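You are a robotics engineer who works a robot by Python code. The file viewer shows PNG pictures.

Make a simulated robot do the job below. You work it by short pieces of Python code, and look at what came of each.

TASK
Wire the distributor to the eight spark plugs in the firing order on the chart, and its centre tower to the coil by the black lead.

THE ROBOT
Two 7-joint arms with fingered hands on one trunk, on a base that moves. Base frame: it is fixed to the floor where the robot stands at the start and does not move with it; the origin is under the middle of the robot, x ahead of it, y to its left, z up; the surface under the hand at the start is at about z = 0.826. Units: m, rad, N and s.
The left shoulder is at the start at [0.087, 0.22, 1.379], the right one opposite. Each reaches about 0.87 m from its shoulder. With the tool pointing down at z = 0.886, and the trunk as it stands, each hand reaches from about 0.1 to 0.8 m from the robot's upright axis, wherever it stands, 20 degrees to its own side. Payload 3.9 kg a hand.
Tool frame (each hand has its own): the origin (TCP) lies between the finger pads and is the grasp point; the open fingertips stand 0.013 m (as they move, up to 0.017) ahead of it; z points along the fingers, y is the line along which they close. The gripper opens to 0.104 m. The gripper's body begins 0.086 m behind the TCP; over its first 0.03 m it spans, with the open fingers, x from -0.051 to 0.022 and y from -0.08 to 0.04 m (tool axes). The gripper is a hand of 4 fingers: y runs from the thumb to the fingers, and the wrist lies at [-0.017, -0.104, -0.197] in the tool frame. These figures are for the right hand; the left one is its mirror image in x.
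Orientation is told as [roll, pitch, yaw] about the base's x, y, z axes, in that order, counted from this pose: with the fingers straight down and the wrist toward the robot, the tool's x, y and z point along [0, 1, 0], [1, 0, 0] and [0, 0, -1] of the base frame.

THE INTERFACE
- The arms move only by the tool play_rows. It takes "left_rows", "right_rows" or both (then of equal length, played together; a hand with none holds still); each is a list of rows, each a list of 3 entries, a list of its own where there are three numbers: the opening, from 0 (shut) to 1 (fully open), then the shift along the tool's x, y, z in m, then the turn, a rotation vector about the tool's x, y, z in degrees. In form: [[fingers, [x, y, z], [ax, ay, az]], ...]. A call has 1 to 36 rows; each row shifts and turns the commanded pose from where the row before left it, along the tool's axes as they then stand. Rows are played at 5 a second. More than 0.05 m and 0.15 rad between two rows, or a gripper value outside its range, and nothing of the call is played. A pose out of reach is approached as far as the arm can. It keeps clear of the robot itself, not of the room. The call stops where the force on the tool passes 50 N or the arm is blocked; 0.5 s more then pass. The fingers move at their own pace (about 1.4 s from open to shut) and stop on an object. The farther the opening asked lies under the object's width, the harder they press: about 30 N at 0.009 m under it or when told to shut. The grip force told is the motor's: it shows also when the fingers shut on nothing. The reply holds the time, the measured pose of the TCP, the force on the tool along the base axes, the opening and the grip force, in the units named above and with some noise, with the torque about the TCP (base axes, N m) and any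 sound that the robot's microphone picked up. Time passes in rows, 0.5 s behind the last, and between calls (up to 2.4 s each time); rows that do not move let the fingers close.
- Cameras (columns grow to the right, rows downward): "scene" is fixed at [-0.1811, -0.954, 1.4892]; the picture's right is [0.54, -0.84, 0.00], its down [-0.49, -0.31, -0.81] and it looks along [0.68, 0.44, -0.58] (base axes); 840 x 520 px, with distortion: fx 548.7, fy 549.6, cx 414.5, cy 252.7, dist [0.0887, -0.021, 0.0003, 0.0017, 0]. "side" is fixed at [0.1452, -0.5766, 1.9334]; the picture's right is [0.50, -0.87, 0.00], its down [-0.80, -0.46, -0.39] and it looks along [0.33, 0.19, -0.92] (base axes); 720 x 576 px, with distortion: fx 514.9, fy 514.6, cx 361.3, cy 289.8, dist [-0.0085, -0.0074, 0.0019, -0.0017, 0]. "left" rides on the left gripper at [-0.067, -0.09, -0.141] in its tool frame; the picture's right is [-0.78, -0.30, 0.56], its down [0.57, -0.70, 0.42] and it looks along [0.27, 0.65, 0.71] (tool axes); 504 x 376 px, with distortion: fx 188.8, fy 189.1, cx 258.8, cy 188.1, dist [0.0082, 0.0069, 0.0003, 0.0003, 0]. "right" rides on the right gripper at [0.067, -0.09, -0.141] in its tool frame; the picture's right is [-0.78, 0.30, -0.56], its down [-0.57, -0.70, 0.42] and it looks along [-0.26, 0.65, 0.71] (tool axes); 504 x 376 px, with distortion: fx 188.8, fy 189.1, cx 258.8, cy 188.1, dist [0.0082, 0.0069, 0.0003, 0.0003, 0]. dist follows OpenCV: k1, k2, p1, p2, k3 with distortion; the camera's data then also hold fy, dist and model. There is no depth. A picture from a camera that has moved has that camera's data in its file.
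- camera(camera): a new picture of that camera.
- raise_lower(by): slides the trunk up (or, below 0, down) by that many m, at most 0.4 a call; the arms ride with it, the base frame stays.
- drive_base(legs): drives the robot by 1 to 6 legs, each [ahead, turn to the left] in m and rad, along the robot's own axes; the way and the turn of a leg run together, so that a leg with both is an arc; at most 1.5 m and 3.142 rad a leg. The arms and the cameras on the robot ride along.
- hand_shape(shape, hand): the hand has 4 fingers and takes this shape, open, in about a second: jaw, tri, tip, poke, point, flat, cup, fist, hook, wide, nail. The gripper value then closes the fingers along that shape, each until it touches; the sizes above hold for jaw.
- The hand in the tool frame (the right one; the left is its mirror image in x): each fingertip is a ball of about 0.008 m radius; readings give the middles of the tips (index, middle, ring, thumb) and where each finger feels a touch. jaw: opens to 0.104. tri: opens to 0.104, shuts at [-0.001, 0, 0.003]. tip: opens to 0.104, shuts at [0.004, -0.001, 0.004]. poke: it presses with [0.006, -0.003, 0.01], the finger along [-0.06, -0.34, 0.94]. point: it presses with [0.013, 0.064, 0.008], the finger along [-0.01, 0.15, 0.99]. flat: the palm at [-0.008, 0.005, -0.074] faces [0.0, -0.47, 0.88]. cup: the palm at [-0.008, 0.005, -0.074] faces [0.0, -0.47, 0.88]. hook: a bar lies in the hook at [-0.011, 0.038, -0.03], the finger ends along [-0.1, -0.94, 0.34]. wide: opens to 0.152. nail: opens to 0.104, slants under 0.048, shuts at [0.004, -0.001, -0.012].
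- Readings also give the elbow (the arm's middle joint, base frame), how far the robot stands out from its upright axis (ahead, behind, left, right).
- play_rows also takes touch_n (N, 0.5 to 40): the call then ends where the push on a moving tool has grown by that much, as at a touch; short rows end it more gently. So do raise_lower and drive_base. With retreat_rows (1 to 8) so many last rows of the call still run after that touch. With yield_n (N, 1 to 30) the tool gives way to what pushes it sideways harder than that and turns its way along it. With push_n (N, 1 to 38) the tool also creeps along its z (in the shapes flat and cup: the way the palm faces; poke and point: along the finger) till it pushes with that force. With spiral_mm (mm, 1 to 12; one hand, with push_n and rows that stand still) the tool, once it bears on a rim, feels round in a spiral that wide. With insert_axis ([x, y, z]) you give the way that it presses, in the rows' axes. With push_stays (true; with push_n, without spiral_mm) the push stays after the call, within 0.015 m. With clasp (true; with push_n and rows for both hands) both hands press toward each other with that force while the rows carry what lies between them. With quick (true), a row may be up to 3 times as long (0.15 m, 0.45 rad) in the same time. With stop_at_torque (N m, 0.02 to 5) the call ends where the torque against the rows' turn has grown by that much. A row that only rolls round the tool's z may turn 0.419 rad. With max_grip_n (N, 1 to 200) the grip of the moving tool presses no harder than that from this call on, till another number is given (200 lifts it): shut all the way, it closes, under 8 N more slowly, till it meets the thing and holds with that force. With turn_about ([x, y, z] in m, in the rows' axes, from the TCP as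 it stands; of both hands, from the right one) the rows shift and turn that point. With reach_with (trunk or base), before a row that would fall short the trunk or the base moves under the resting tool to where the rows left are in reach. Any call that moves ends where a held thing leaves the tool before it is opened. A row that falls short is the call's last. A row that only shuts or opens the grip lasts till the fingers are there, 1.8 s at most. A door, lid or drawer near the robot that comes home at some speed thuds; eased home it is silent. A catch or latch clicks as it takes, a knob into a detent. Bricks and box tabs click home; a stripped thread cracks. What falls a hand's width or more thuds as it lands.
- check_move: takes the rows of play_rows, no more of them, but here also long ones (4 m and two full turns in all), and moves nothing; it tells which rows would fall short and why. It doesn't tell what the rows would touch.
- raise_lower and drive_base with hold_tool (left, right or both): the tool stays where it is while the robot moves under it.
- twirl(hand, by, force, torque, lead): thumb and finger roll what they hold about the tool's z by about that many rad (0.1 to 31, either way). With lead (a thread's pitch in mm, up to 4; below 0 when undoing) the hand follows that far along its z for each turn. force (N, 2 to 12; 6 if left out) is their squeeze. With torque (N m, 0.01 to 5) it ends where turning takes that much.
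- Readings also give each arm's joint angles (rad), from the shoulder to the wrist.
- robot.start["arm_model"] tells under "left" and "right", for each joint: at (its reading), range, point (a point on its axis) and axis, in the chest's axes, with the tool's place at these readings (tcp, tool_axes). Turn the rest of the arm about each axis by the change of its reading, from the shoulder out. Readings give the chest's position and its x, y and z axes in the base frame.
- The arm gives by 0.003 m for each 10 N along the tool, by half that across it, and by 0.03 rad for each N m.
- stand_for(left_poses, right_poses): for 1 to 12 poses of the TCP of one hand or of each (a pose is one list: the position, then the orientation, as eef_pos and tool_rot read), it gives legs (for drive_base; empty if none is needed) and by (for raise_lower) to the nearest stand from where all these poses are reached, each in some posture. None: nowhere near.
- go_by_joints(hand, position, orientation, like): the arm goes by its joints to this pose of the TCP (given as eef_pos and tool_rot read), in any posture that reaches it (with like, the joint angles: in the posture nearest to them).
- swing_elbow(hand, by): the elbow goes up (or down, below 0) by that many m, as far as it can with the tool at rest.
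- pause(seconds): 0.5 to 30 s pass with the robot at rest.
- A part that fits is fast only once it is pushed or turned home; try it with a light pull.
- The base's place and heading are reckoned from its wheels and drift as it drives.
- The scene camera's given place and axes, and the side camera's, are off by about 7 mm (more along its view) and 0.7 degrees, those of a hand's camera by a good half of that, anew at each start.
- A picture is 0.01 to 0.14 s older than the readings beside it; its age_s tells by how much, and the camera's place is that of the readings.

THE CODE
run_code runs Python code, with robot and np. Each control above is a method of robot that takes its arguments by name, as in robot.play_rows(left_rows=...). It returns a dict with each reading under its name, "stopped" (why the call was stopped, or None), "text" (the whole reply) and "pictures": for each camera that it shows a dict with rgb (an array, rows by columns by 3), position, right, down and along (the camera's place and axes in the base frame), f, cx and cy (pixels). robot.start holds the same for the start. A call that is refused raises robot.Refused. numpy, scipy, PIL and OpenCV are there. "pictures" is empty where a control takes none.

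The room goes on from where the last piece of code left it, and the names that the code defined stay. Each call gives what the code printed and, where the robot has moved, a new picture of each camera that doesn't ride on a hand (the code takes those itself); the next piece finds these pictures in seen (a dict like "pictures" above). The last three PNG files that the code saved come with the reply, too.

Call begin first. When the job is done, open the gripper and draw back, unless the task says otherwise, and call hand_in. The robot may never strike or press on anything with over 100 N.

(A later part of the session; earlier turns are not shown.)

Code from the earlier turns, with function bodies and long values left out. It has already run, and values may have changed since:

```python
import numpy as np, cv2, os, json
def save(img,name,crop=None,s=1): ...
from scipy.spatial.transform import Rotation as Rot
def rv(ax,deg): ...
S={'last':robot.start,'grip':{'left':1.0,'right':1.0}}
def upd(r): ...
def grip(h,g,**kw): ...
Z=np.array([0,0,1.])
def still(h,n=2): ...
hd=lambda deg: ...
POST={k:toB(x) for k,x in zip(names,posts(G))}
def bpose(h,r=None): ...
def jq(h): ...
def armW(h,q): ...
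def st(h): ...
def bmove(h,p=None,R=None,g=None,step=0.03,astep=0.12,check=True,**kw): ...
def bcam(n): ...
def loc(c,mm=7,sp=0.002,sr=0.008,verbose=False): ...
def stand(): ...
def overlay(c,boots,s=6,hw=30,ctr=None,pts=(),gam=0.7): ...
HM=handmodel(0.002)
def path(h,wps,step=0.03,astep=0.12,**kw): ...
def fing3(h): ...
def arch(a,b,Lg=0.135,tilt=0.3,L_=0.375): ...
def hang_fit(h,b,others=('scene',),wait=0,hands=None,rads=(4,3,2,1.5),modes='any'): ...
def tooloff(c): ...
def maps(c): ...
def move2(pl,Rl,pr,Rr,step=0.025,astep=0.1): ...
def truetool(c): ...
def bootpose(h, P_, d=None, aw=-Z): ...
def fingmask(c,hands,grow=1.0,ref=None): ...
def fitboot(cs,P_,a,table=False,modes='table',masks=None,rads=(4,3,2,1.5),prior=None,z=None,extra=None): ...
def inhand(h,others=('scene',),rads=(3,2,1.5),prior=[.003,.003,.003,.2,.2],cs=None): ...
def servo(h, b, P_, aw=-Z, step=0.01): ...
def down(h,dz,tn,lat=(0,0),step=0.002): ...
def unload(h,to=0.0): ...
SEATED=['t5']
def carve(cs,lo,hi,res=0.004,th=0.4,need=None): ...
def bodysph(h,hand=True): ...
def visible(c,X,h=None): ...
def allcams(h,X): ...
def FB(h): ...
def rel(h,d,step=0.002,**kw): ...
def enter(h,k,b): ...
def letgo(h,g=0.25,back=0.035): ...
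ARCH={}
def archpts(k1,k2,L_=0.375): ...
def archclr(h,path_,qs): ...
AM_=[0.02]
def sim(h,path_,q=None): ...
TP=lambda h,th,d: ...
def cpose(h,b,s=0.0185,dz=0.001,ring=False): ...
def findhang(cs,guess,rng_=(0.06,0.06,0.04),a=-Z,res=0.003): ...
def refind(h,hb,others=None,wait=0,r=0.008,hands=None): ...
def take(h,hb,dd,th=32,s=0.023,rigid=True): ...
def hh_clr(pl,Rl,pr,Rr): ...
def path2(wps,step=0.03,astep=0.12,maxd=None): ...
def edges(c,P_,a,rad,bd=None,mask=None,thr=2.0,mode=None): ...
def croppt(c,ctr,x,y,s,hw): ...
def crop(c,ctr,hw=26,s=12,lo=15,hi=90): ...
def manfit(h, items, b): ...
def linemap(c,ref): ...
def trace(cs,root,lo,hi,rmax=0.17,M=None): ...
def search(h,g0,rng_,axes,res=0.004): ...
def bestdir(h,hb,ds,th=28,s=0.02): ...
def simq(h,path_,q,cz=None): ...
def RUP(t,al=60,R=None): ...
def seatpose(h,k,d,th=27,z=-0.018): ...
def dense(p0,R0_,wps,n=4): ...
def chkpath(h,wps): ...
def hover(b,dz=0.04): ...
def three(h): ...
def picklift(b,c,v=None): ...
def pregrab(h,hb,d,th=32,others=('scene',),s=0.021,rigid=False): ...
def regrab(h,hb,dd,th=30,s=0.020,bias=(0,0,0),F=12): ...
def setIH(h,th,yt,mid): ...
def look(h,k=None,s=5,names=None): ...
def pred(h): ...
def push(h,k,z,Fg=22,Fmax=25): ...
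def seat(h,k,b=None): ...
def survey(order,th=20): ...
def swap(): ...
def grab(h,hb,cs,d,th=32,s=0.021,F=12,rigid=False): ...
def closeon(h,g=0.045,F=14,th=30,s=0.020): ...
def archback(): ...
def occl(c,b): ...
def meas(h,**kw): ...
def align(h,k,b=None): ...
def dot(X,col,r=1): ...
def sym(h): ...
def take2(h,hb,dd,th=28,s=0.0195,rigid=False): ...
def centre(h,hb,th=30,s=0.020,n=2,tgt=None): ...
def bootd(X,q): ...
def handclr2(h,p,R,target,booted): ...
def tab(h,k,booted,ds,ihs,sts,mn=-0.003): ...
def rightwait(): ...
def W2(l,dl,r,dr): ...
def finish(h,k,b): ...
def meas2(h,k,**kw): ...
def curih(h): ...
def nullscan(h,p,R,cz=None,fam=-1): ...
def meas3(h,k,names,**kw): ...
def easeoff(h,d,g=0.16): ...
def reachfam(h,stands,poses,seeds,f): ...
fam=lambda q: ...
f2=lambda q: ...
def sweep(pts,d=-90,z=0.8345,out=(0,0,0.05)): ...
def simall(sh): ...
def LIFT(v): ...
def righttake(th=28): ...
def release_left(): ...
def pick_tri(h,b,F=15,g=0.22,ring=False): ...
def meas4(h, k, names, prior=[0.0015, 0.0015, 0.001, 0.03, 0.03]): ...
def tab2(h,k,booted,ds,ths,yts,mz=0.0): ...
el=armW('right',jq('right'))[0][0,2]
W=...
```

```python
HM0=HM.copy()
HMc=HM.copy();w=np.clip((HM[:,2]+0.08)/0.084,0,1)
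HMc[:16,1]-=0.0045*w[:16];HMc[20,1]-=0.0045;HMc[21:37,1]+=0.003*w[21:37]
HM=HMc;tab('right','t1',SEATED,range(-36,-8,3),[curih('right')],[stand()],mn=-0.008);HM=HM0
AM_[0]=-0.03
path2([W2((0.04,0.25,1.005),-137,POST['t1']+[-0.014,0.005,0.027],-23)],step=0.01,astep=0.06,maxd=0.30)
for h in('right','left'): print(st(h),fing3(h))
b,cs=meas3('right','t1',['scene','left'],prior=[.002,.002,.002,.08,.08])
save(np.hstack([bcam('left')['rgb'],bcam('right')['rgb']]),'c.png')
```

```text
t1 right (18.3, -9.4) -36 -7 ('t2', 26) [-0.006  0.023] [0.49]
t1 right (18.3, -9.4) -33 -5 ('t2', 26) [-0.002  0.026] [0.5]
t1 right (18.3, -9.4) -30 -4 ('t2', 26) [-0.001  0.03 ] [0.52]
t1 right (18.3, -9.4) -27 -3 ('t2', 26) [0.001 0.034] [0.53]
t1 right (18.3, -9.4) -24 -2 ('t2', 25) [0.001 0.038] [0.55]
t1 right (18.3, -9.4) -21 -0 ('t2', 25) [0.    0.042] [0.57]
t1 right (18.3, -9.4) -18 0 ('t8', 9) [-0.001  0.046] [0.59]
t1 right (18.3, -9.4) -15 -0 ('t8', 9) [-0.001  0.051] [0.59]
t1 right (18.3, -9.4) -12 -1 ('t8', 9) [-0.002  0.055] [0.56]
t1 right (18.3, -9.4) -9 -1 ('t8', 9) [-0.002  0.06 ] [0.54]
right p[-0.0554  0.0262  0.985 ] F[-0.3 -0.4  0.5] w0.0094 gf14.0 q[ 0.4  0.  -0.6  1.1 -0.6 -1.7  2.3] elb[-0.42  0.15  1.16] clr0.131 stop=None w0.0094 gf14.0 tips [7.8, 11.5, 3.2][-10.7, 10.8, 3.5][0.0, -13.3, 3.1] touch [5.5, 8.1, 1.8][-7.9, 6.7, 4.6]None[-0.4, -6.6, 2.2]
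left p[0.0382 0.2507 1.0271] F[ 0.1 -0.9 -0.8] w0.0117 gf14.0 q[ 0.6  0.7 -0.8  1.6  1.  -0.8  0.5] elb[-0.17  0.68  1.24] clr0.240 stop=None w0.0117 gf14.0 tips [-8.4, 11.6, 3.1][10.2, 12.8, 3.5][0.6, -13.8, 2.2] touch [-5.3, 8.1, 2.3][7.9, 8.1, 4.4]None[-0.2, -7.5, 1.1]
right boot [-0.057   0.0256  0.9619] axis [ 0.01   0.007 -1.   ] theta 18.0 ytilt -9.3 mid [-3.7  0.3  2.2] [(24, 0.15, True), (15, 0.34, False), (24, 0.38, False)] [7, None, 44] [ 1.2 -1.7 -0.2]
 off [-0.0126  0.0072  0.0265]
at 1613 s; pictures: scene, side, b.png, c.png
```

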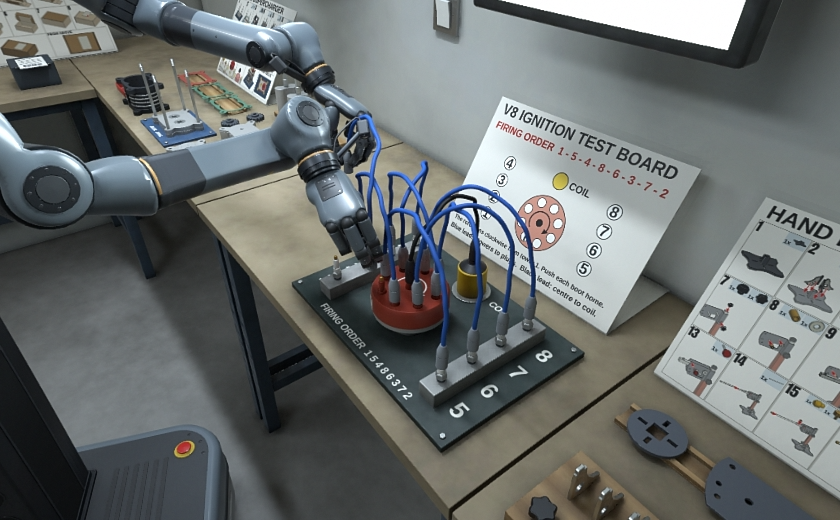

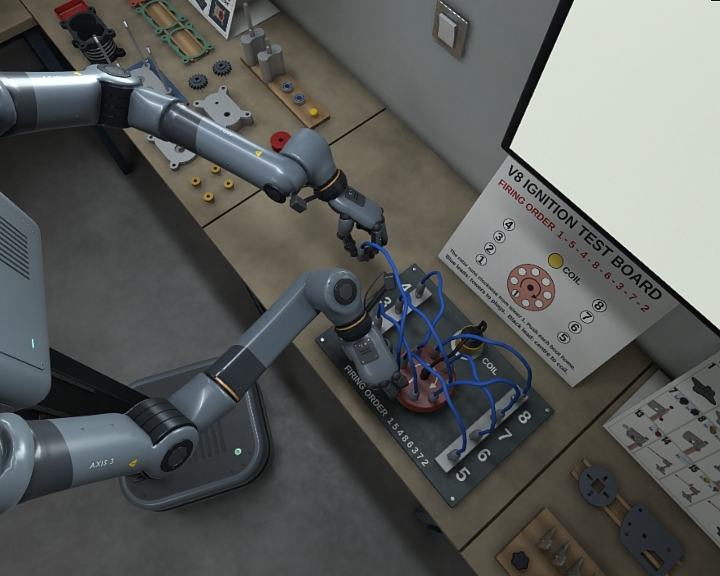

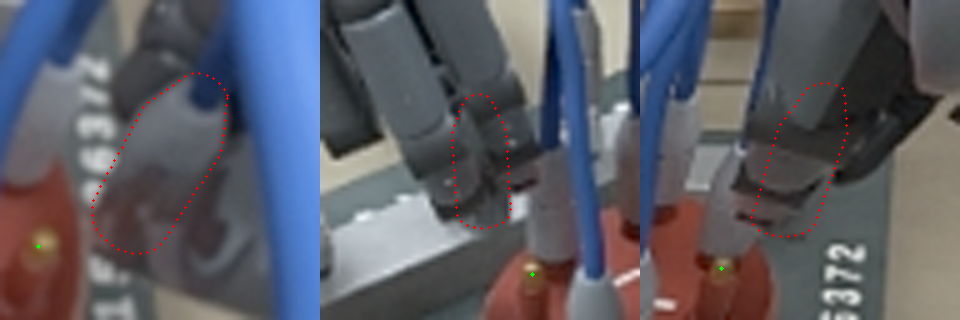

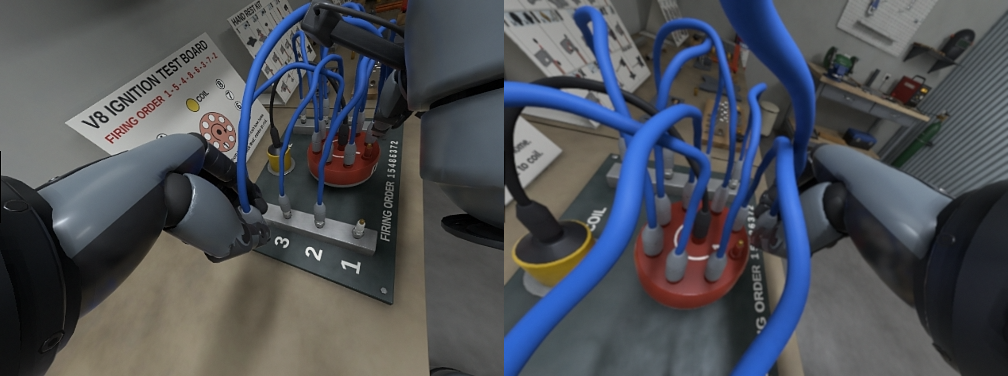

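```python
p,R=bpose('right');w=np.cross(b[1],-Z);dR=rv(Z,4)@Rot.from_rotvec(w).as_matrix()
tgt=POST['t1']+[0,0,0.012]
bmove('right',tgt+[0,0,0.012]+dR@(p-b[0]),dR@R,step=0.005,check=False);print(st('right'))
bmove('right',tgt+dR@(p-b[0]),dR@R,step=0.004,check=False);print(st('right'),fing3('right'))
S['b']=(tgt,-Z);b,cs=meas4('right','t1',['scene','left'])
_=look('right','t1',names=['scene','left'])
```

```text
right p[-0.043   0.0193  0.9816] F[-0.9  0.6  0.7] w0.0074 gf13.1 q[ 0.5  0.  -0.6  1.1 -0.6 -1.7  2.2] elb[-0.42  0.15  1.17] clr0.128 stop=None
right p[-0.0426  0.0186  0.9707] F[ 0.  -0.3  0. ] w0.0073 gf10.0 q[ 0.5  0.  -0.6  1.1 -0.6 -1.6  2.2] elb[-0.41  0.15  1.17] clr0.118 stop=None w0.0073 gf10.0 tips [8.2, 11.4, 3.8][-10.7, 10.8, 3.5][0.0, -13.3, 3.1] touch [4.5, 7.9, 2.0][-8.2, 7.0, 4.5]None[-0.3, -7.8, 2.6]
off [ 0.0001 -0.0006  0.0113] [-0.006  0.004 -1.   ] [(17, 0.16, False), (21, 0.21, False)]
pred [-0.0447  0.0189  0.9465] [-0.002 -0.001 -1.   ] [-0.0003  0.0006  0.0112] 8
at 1616 s; pictures: scene, side, b.png, a.png
```

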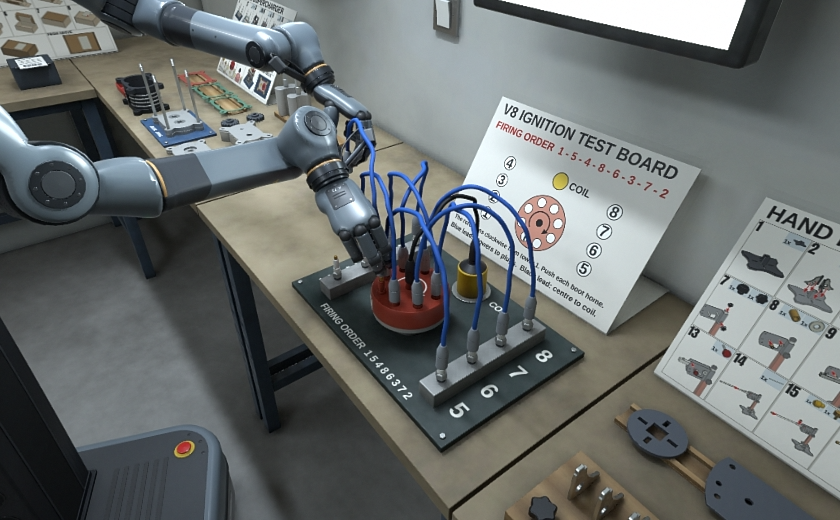

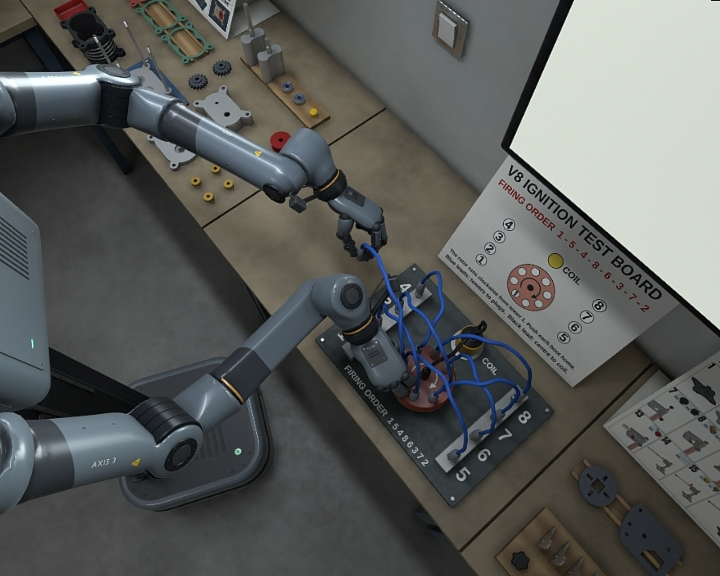

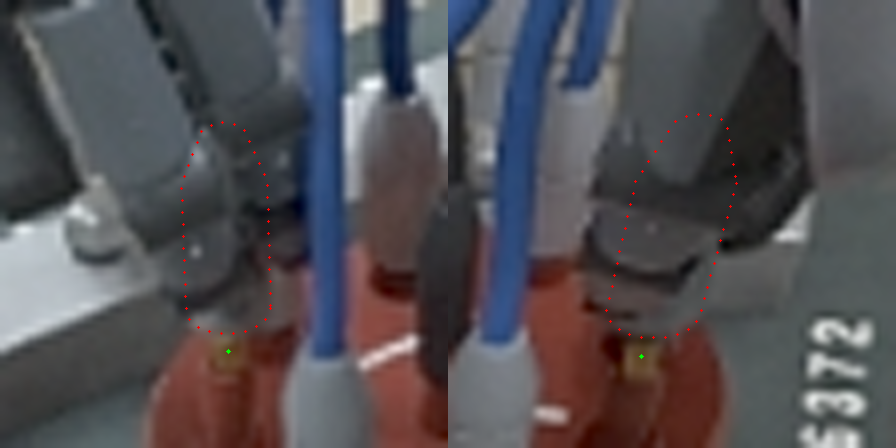

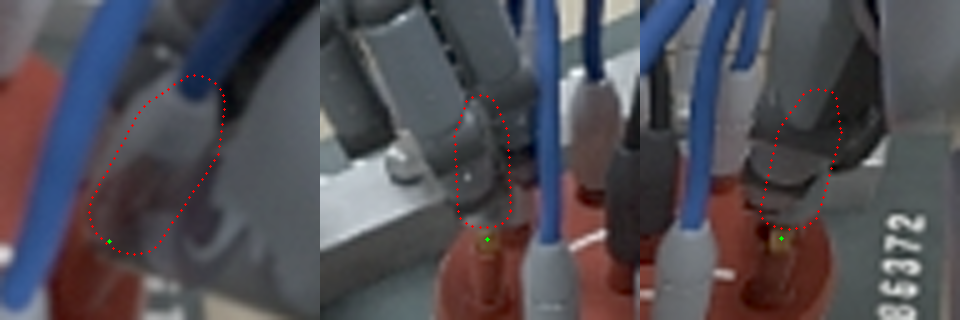

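```python
finish('right','t1',b)
print(st('right'));print(st('left'),fing3('left'))
save(np.hstack([bcam('left')['rgb'],bcam('right')['rgb']]),'c.png')
```

```text
handclr (np.float64(-0.0031376268048858083), 't8', 9)
entered to -0.0104 [1.1 0.9 1.1] []
 push z -0.0138 [-0.4  0.8  6.9] []
 push z -0.0150 [-1.9  1.7 11.6] []
 push z -0.0169 [-1.5  0.2 14.6] []
 push z -0.0205 [-2.4  2.  12.8] ['heard: snap']
 unload [ 0.7  0.7 -0.3]
 pull [ 0.2 -1.2 -2.9] rise 0.0001 unload [-0.3 -0.7  0.8]
w0.0045 gf22.1 tips [8.9, 12.5, 4.5][-10.8, 11.2, 3.9][0.2, -12.0, 2.5] touch [5.9, 8.1, 3.3][-6.8, 7.1, 8.7]None[-0.4, -6.3, 3.2]
right p[-0.0429  0.0202  0.9392] F[-0.3 -0.7  0.8] w0.0045 gf22.1 q[ 0.5  0.  -0.6  1.  -0.5 -1.6  2.3] elb[-0.41  0.15  1.17] clr0.085 stop=None
left p[0.0386 0.2499 1.0281] F[-0.7 -0.1 -0.8] w0.012 gf14.3 q[ 0.6  0.7 -0.8  1.6  1.  -0.8  0.5] elb[-0.17  0.68  1.24] clr0.240 stop=None w0.012 gf14.3 tips [-8.4, 11.6, 3.1][10.2, 12.8, 3.5][0.6, -13.8, 2.2] touch [-5.3, 8.1, 2.1][7.7, 7.8, 4.7]None[-1.5, -7.3, 1.9]
at 1630 s; pictures: scene, side, a.png, c.png
```

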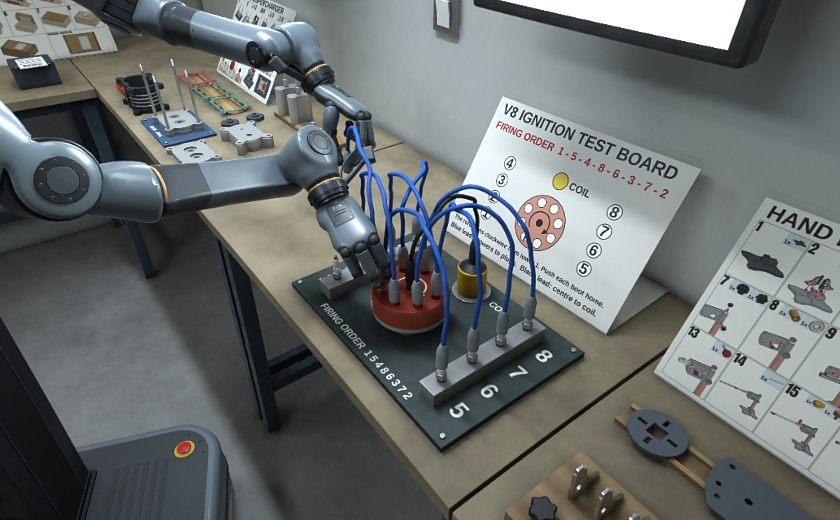

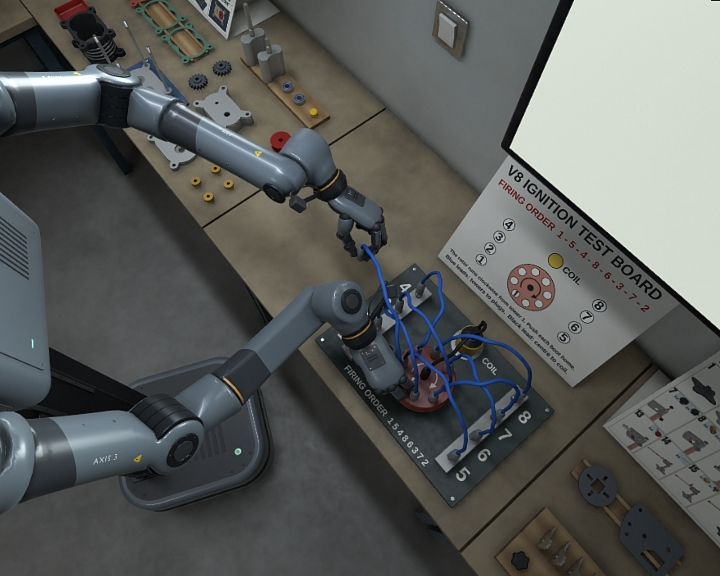

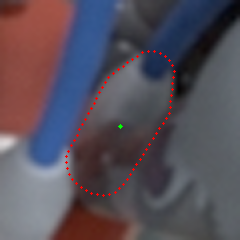

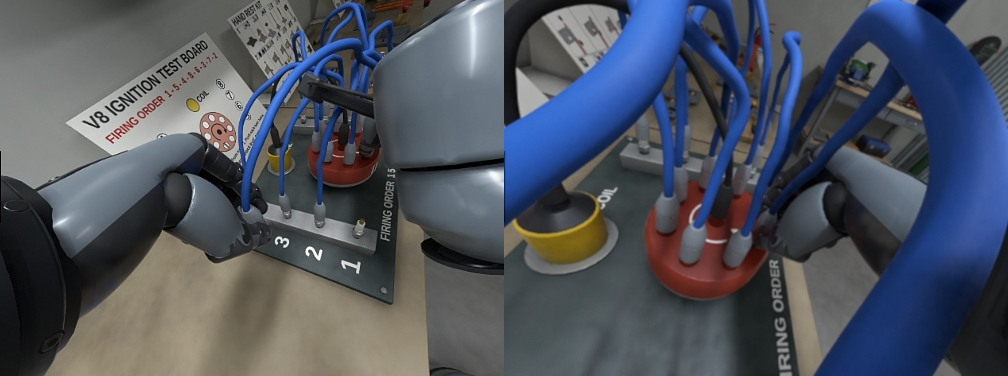

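```python
w=bootpose('left',(0.04,0.24,1.06),hd(-137));print(hh_clr(*w,*bpose('right')));path('left',[w],0.012)
grip('right',0.19);print(fing3('right'),FB('right').round(1))
p,R=bpose('right')
r,_=rel('right',-0.022*hd(-19)+[0,0,0.010],0.004,touch_n=4);print(st('right'),fing3('right'))
if not r['stopped']:
    r,_=rel('right',-0.04*hd(-10),0.006,touch_n=3);print(st('right'),fing3('left'))
if not r['stopped']:
    r,_=rel('right',[-0.055,-0.01,-0.02],0.008,touch_n=3);print(st('right'),fing3('left'))
save(np.hstack([bcam('left')['rgb'],bcam('right')['rgb']]),'c.png')
```

```text
0.0683622075790723
w0.019 gf0.1 tips [8.4, 17.1, 3.9][-10.8, 17.7, 3.7][-0.2, -18.9, 3.1] touch [11.3, 32.8, -4.4]NoneNoneNone [0.4 2.2 1.1]
right p[-0.0638  0.0253  0.9479] F[ 0.4 -0.6  0.2] w0.0178 gf0.0 q[ 0.4  0.  -0.6  1.1 -0.6 -1.6  2.3] elb[-0.43  0.15  1.16] clr0.096 stop=None w0.0178 gf0.0 tips [7.9, 17.9, 4.5][-10.8, 17.7, 3.7][-0.2, -18.9, 3.1] touch NoneNoneNoneNone
right p[-0.103   0.0329  0.9488] F[ 0.4 -1.   0.9] w0.0178 gf0.1 q[ 0.2  0.1 -0.6  1.3 -0.6 -1.7  2.3] elb[-0.47  0.15  1.14] clr0.104 stop=None w0.0118 gf14.1 tips [-8.4, 11.6, 3.1][10.2, 12.8, 3.5][0.6, -13.8, 2.2] touch [-4.9, 7.8, 1.8][7.4, 8.3, 4.4]None[0.3, -7.2, 2.0]
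right p[-0.1576  0.0226  0.9286] F[ 0.5  0.1 -0.7] w0.0178 gf0.0 q[ 0.1  0.2 -0.7  1.4 -0.6 -1.6  2.3] elb[-0.53  0.13  1.13] clr0.115 stop=None w0.0122 gf14.7 tips [-8.4, 11.6, 3.1][10.2, 12.8, 3.5][0.6, -13.8, 2.2] touch [-5.2, 7.8, 2.0][9.0, 9.8, 3.7]None[0.0, -7.2, 2.3]
at 1640 s; pictures: scene, side, c.png
```

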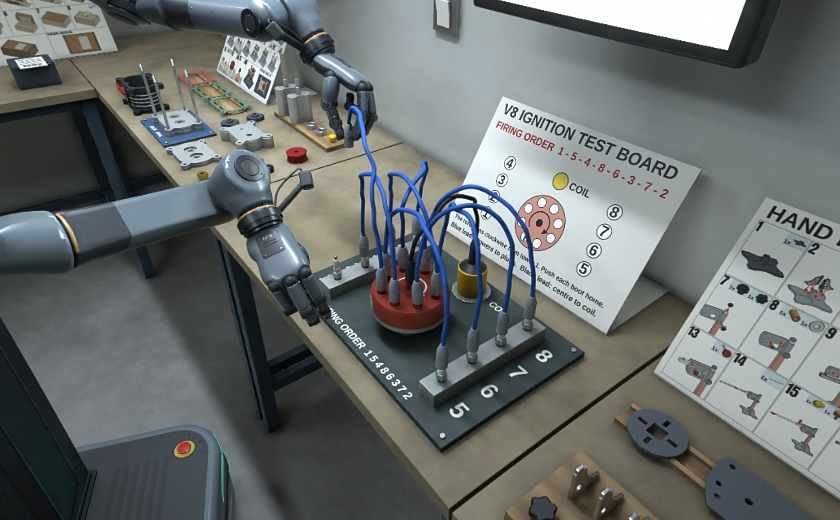

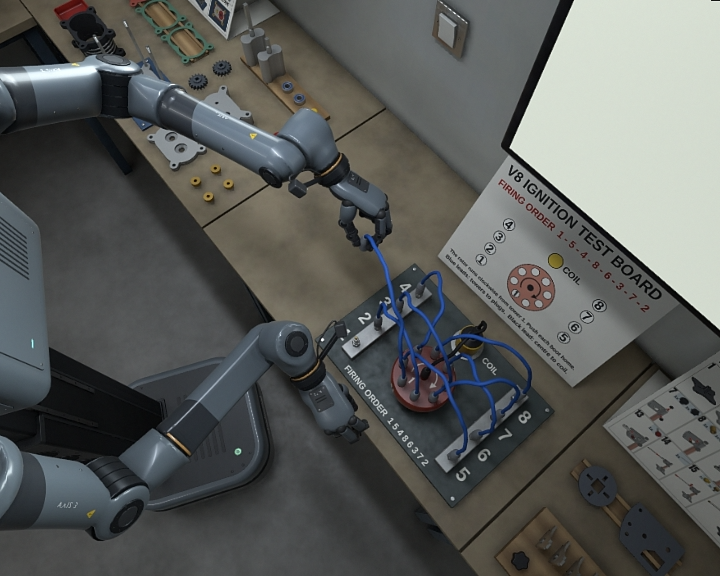

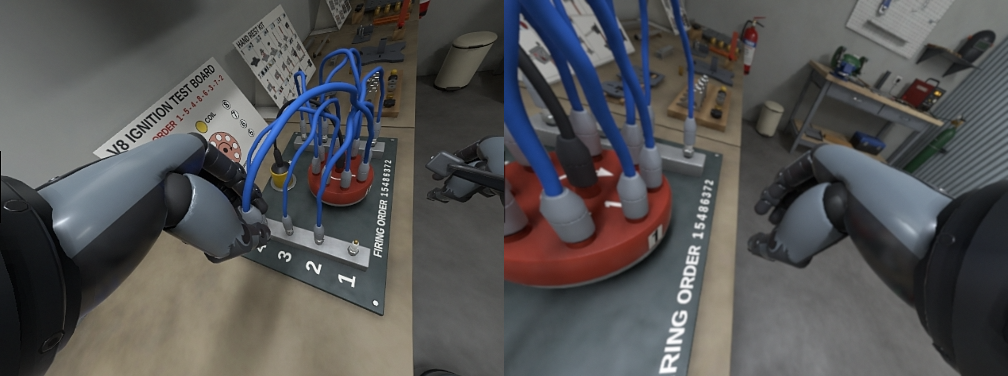

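```python
AM_[0]=0.0
wps=[((-0.2,-0.02,0.94),TP('right',22,10)),((-0.215,-0.04,0.94),TP('right',25,78))]
print(chkpath('right',wps)[:60]);path('right',wps,0.03);print(st('right'))
b,cs=meas('left')
wl=[bootpose('left',(-0.03,0.22,1.03),hd(-112)),bootpose('left',POST['p1']+[0,0.0,0.045],hd(-84))];print([hh_clr(*w,*bpose('right')) for w in wl])
path('left',wl,0.02,0.1);print(st('left'),fing3('left'))
b,cs=meas3('left','p1',['scene','right'])
save(np.hstack([bcam('left')['rgb'],bcam('right')['rgb']]),'c.png')
```

```text
every row is in reach
right fingertips at the last pose, as 
right p[-0.2136 -0.0377  0.9384] F[-1.2  0.1  0.4] w0.0177 gf0.1 q[ 0.4  1.4 -1.3  1.7  0.5  0.1  1.3] elb[-0.59 -0.09  1.35] clr0.212 stop=None
['left', 'scene'] left boot [0.0403 0.2411 1.0597] axis [ 0.05  -0.05  -0.997] theta 22.0 ytilt 2.6 mid [-0.8  1.2  0.8] [(33, 0.77, False), (39, 0.38, False)] [41, None] [-0.2 -0.5  0.8]
[np.float64(0.29056787912183935), np.float64(0.19062311709228186)]
left p[-0.0565  0.148   0.9728] F[ 1.3  1.  -0.5] w0.0114 gf13.8 q[ 0.4  0.2 -1.   1.5 -0.2 -1.2  1.8] elb[-0.26  0.56  1.16] clr0.144 stop=None w0.0114 gf13.8 tips [-8.0, 10.8, 3.0][10.2, 12.8, 3.5][0.6, -12.0, 2.2] touch [-4.6, 7.5, 2.7][7.8, 9.3, 3.3]None[-0.2, -6.2, 2.0]
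left boot [-0.0583  0.146   0.9514] axis [-0.133 -0.156 -0.979] theta 13.8 ytilt -5.8 mid [-2.3  0.5  0.3] [(36, 0.19, True), (37, 0.22, True), (50, 0.14, True)] [20, None, 15] [ 0.6  0.3 -1.7]
 off [-0.0032 -0.004   0.0457]
at 1647 s; pictures: scene, side, b.png, c.png
```

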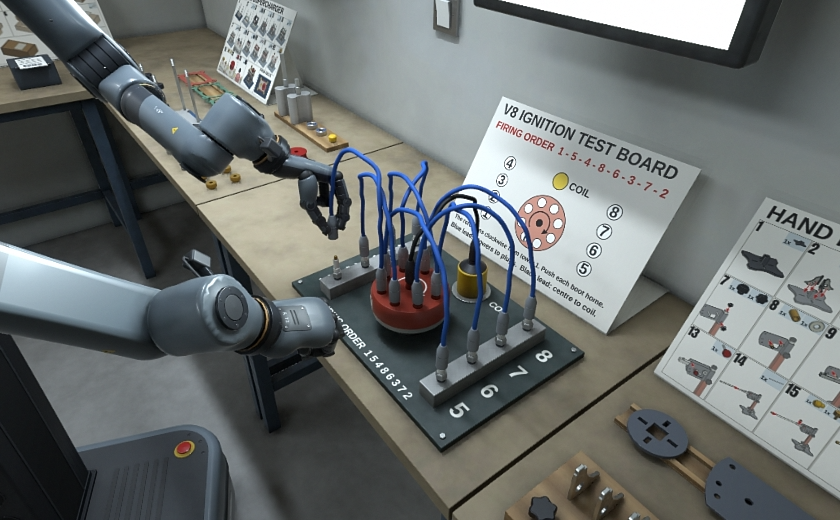

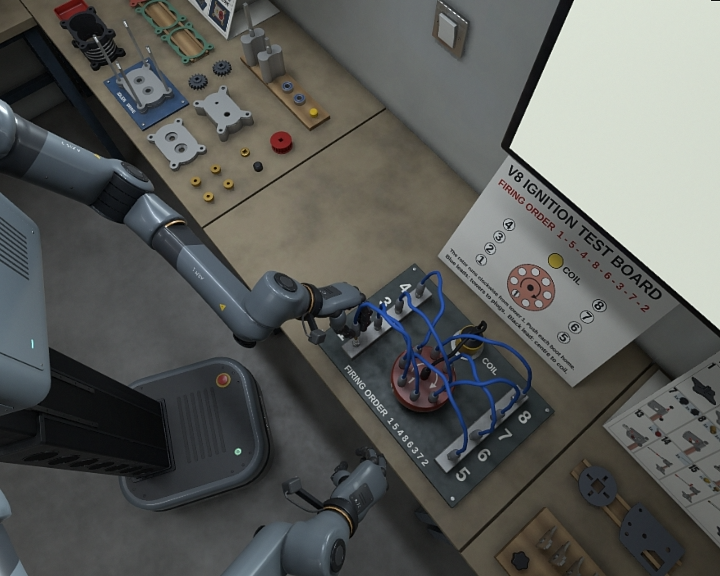

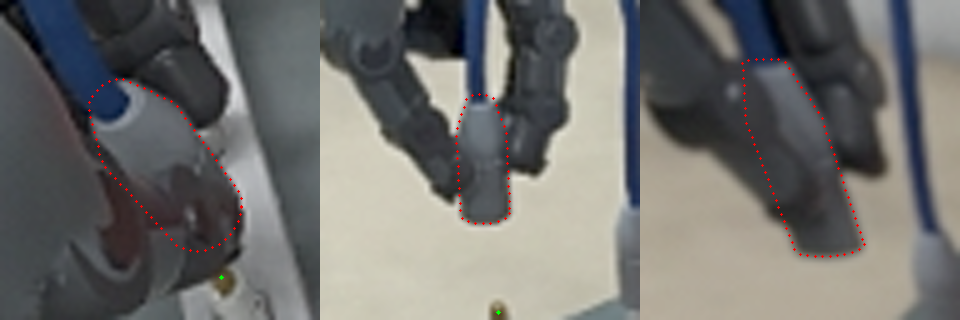

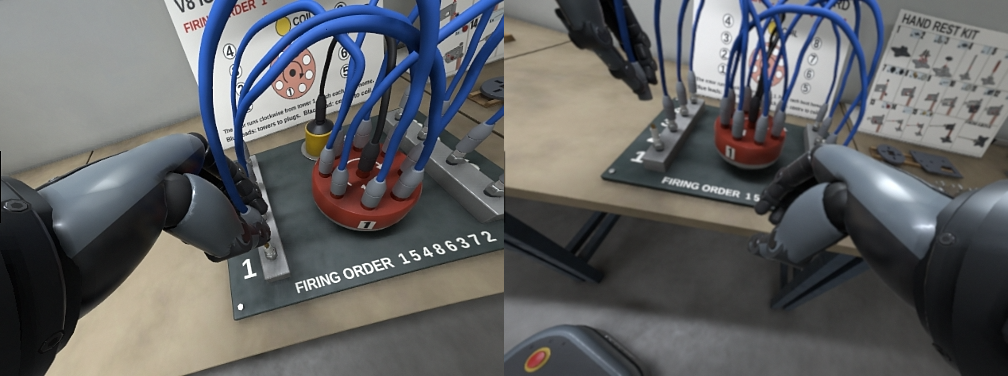

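```python
AM_[0]=-0.015
for i in range(4):
    servo('left',b,POST['p1']+[0,0,0.025 if i==0 else 0.012],step=0.008)
    b,cs=meas3('left','p1',['scene','right'],prior=[.002,.002,.002,.1,.1])
    if i>0 and np.linalg.norm((b[0]-POST['p1'])[:2])<0.0015 and b[1][2]<-0.998: break
print(st('left'),fing3('left'))
```

```text
left boot [-0.0532  0.1514  0.93  ] axis [ 0.029  0.    -1.   ] theta 13.7 ytilt -4.4 mid [-2.7  0.6  1. ] [(34, 0.19, True), (28, 0.24, True), (42, 0.08, True)] [26, None, 15] [ 0.6 -0.1 -1.4]
 off [0.0019 0.0014 0.0243]
left boot [-0.0556  0.1495  0.9181] axis [-0.022  0.003 -1.   ] theta 14.0 ytilt -5.3 mid [-0.7  0.4 -0.8] [(39, 0.21, True), (28, 0.2, True), (40, 0.11, True)] [24, None, 15] [ 0.6  1.3 -1. ]
 off [-0.0006 -0.0005  0.0124]
left p[-0.0559  0.1484  0.9384] F[-0.4  0.5 -0.4] w0.0118 gf13.6 q[ 0.5  0.1 -1.1  1.2 -0.3 -1.3  1.9] elb[-0.26  0.53  1.17] clr0.113 stop=None w0.0118 gf13.6 tips [-8.2, 11.3, 3.7][11.5, 12.0, 3.2][0.8, -13.1, 1.8] touch [-4.0, 8.0, 1.7][7.9, 8.0, 3.9]None[0.2, -7.3, 2.0]
at 1648 s; pictures: scene, side, b.png
```

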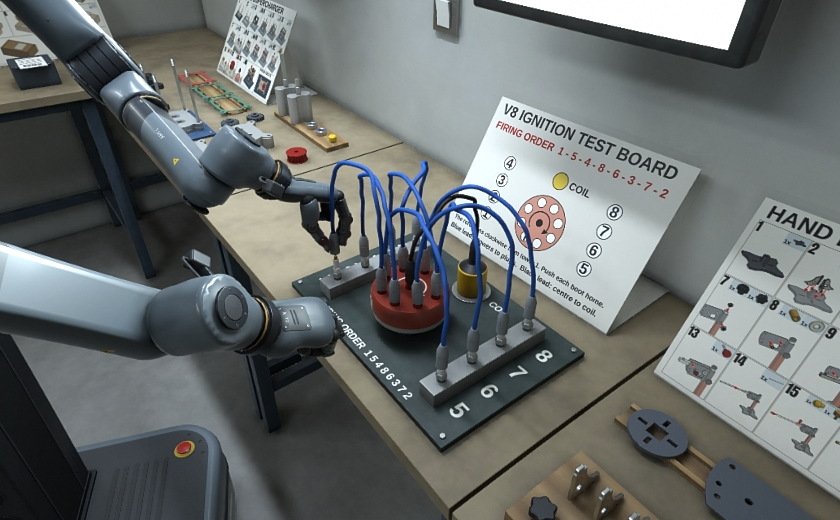

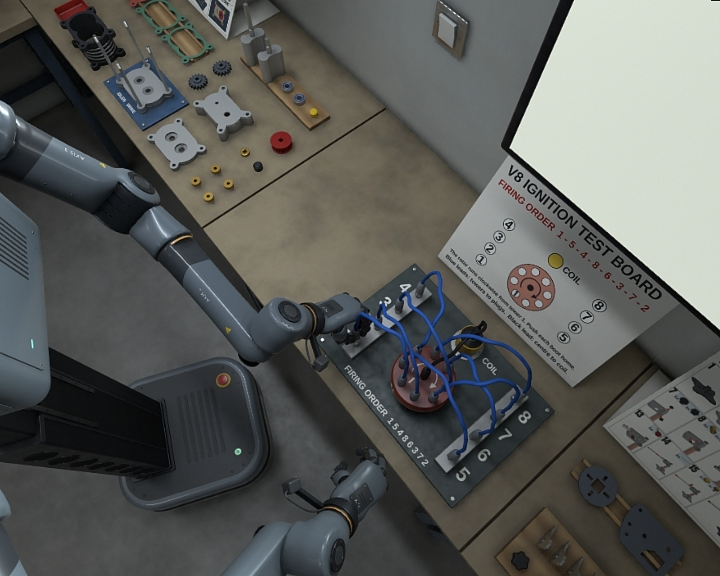

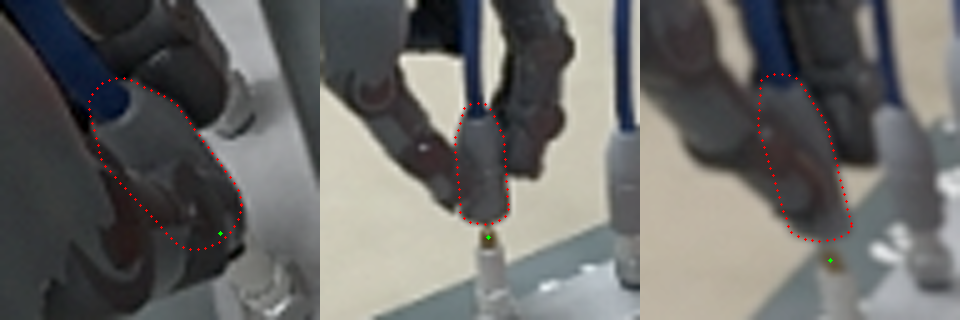

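```python
finish('left','p1',b)
print(st('left'))
```

```text
handclr (np.float64(0.013202809773200846), 'p2', 9)
entered to -0.0069 [0.3 0.3 1.1] []
 push z -0.0123 [-0.9  0.4  9.4] []
 push z -0.0145 [ 0.2  1.4 14.1] []
 push z -0.0176 [-2.   2.2 12.4] ['heard: snap']
 unload [1.4 1.8 0. ]
 pull [-2.5  0.5 -5.8] rise 0.0004 unload [-2.3  0.8 -0.8]
w0.0101 gf21.7 tips [-8.3, 10.1, 3.1][11.7, 12.6, 3.0][-0.4, -10.5, 2.0] touch [-3.9, 7.2, 0.5][7.9, 9.2, 5.3]None[0.6, -6.0, 1.9]
left p[-0.0578  0.1478  0.9093] F[-2.3  0.8 -0.8] w0.0101 gf21.7 q[ 0.5  0.1 -1.1  1.1 -0.3 -1.2  1.9] elb[-0.26  0.53  1.16] clr0.085 stop=None
at 1663 s; pictures: scene, side, a.png
```

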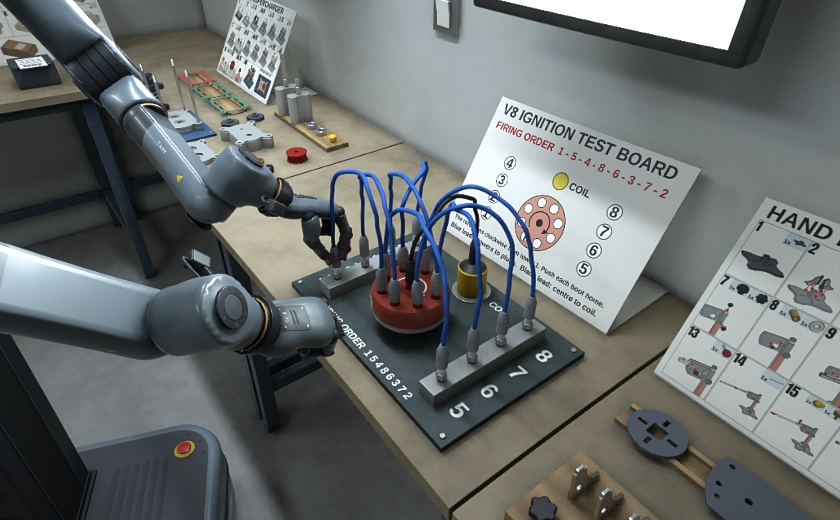

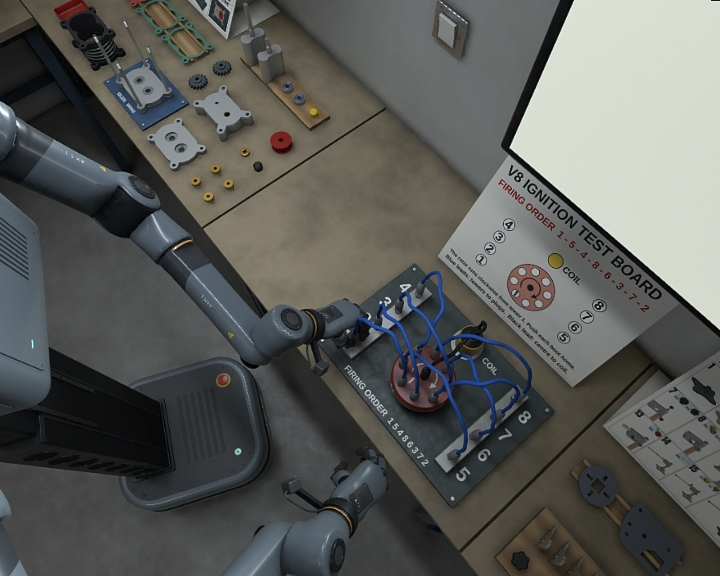

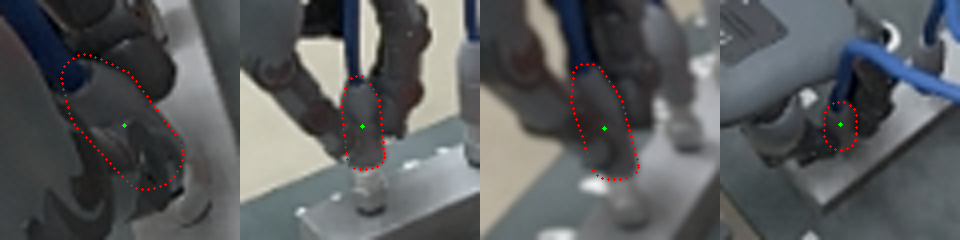

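```python
easeoff('left',-84,g=0.25)
r,_=rel('left',[-0.015,0.07,0.02],0.012,touch_n=3.5);print(st('left'))
ARCH['t1']=archpts('t1','p1');AM_[0]=0.0
path('left',[((-0.05,0.30,0.97),TP('left',25,-125))],0.03);still('left');print(st('left'))
CS={'scene':bcam('scene'),'left':loc(bcam('left')),'right':loc(bcam('right')),'side':bcam('side')}
ks=['t%d'%i for i in range(1,9)]+['c']+['p%d'%i for i in range(1,9)]+['coil']
def sheet(c,ks,hw=22,s=4):
    ims=[]
    for k in ks:
        im=overlay(c,[(POST[k]+[0,0,-0.018],-Z)],s,hw).copy();cv2.putText(im,k,(3,16),0,0.6,(255,255,0),2);ims.append(im)
    return np.vstack([np.hstack(ims[:9]),np.hstack(ims[9:])])
save(np.vstack([sheet(CS['scene'],ks),sheet(CS['left'],ks),sheet(CS['right'],ks)]),'a.png')
save(np.hstack([CS['left']['rgb'],CS['right']['rgb']]),'b.png',s=1.6)
print(sorted(SEATED),len(SEATED))
```

```text
w0.0288 gf0.0 tips [-9.0, 21.3, 3.0][11.2, 21.5, 3.0][0.5, -22.4, 2.2] touch NoneNoneNoneNone [ 0.4  1.1 -0.6]
left p[-0.0594  0.1643  0.9385] F[-0.1 -0.3  0.5] w0.0271 gf0.0 q[ 0.4  0.1 -1.1  1.3 -0.3 -1.3  1.9] elb[-0.26  0.55  1.16] clr0.115 stop=None
left p[-0.0755  0.2363  0.9585] F[0.6 0.5 0. ] w0.0271 gf0.1 q[ 0.3  0.3 -1.1  1.7 -0.3 -1.3  1.8] elb[-0.27  0.62  1.15] clr0.166 stop=None
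left p[-0.0481  0.2984  0.9706] F[-0.3  0.3 -0.4] w0.0263 gf0.0 q[ 0.4  0.9 -1.1  1.9  0.4 -0.5  1.2] elb[-0.2   0.75  1.25] clr0.205 stop=None
['c', 'coil', 'p1', 'p2', 'p3', 'p4', 'p5', 'p6', 'p7', 'p8', 't1', 't2', 't3', 't4', 't5', 't6', 't7', 't8'] 18
at 1672 s; pictures: scene, side, a.png, b.png
```

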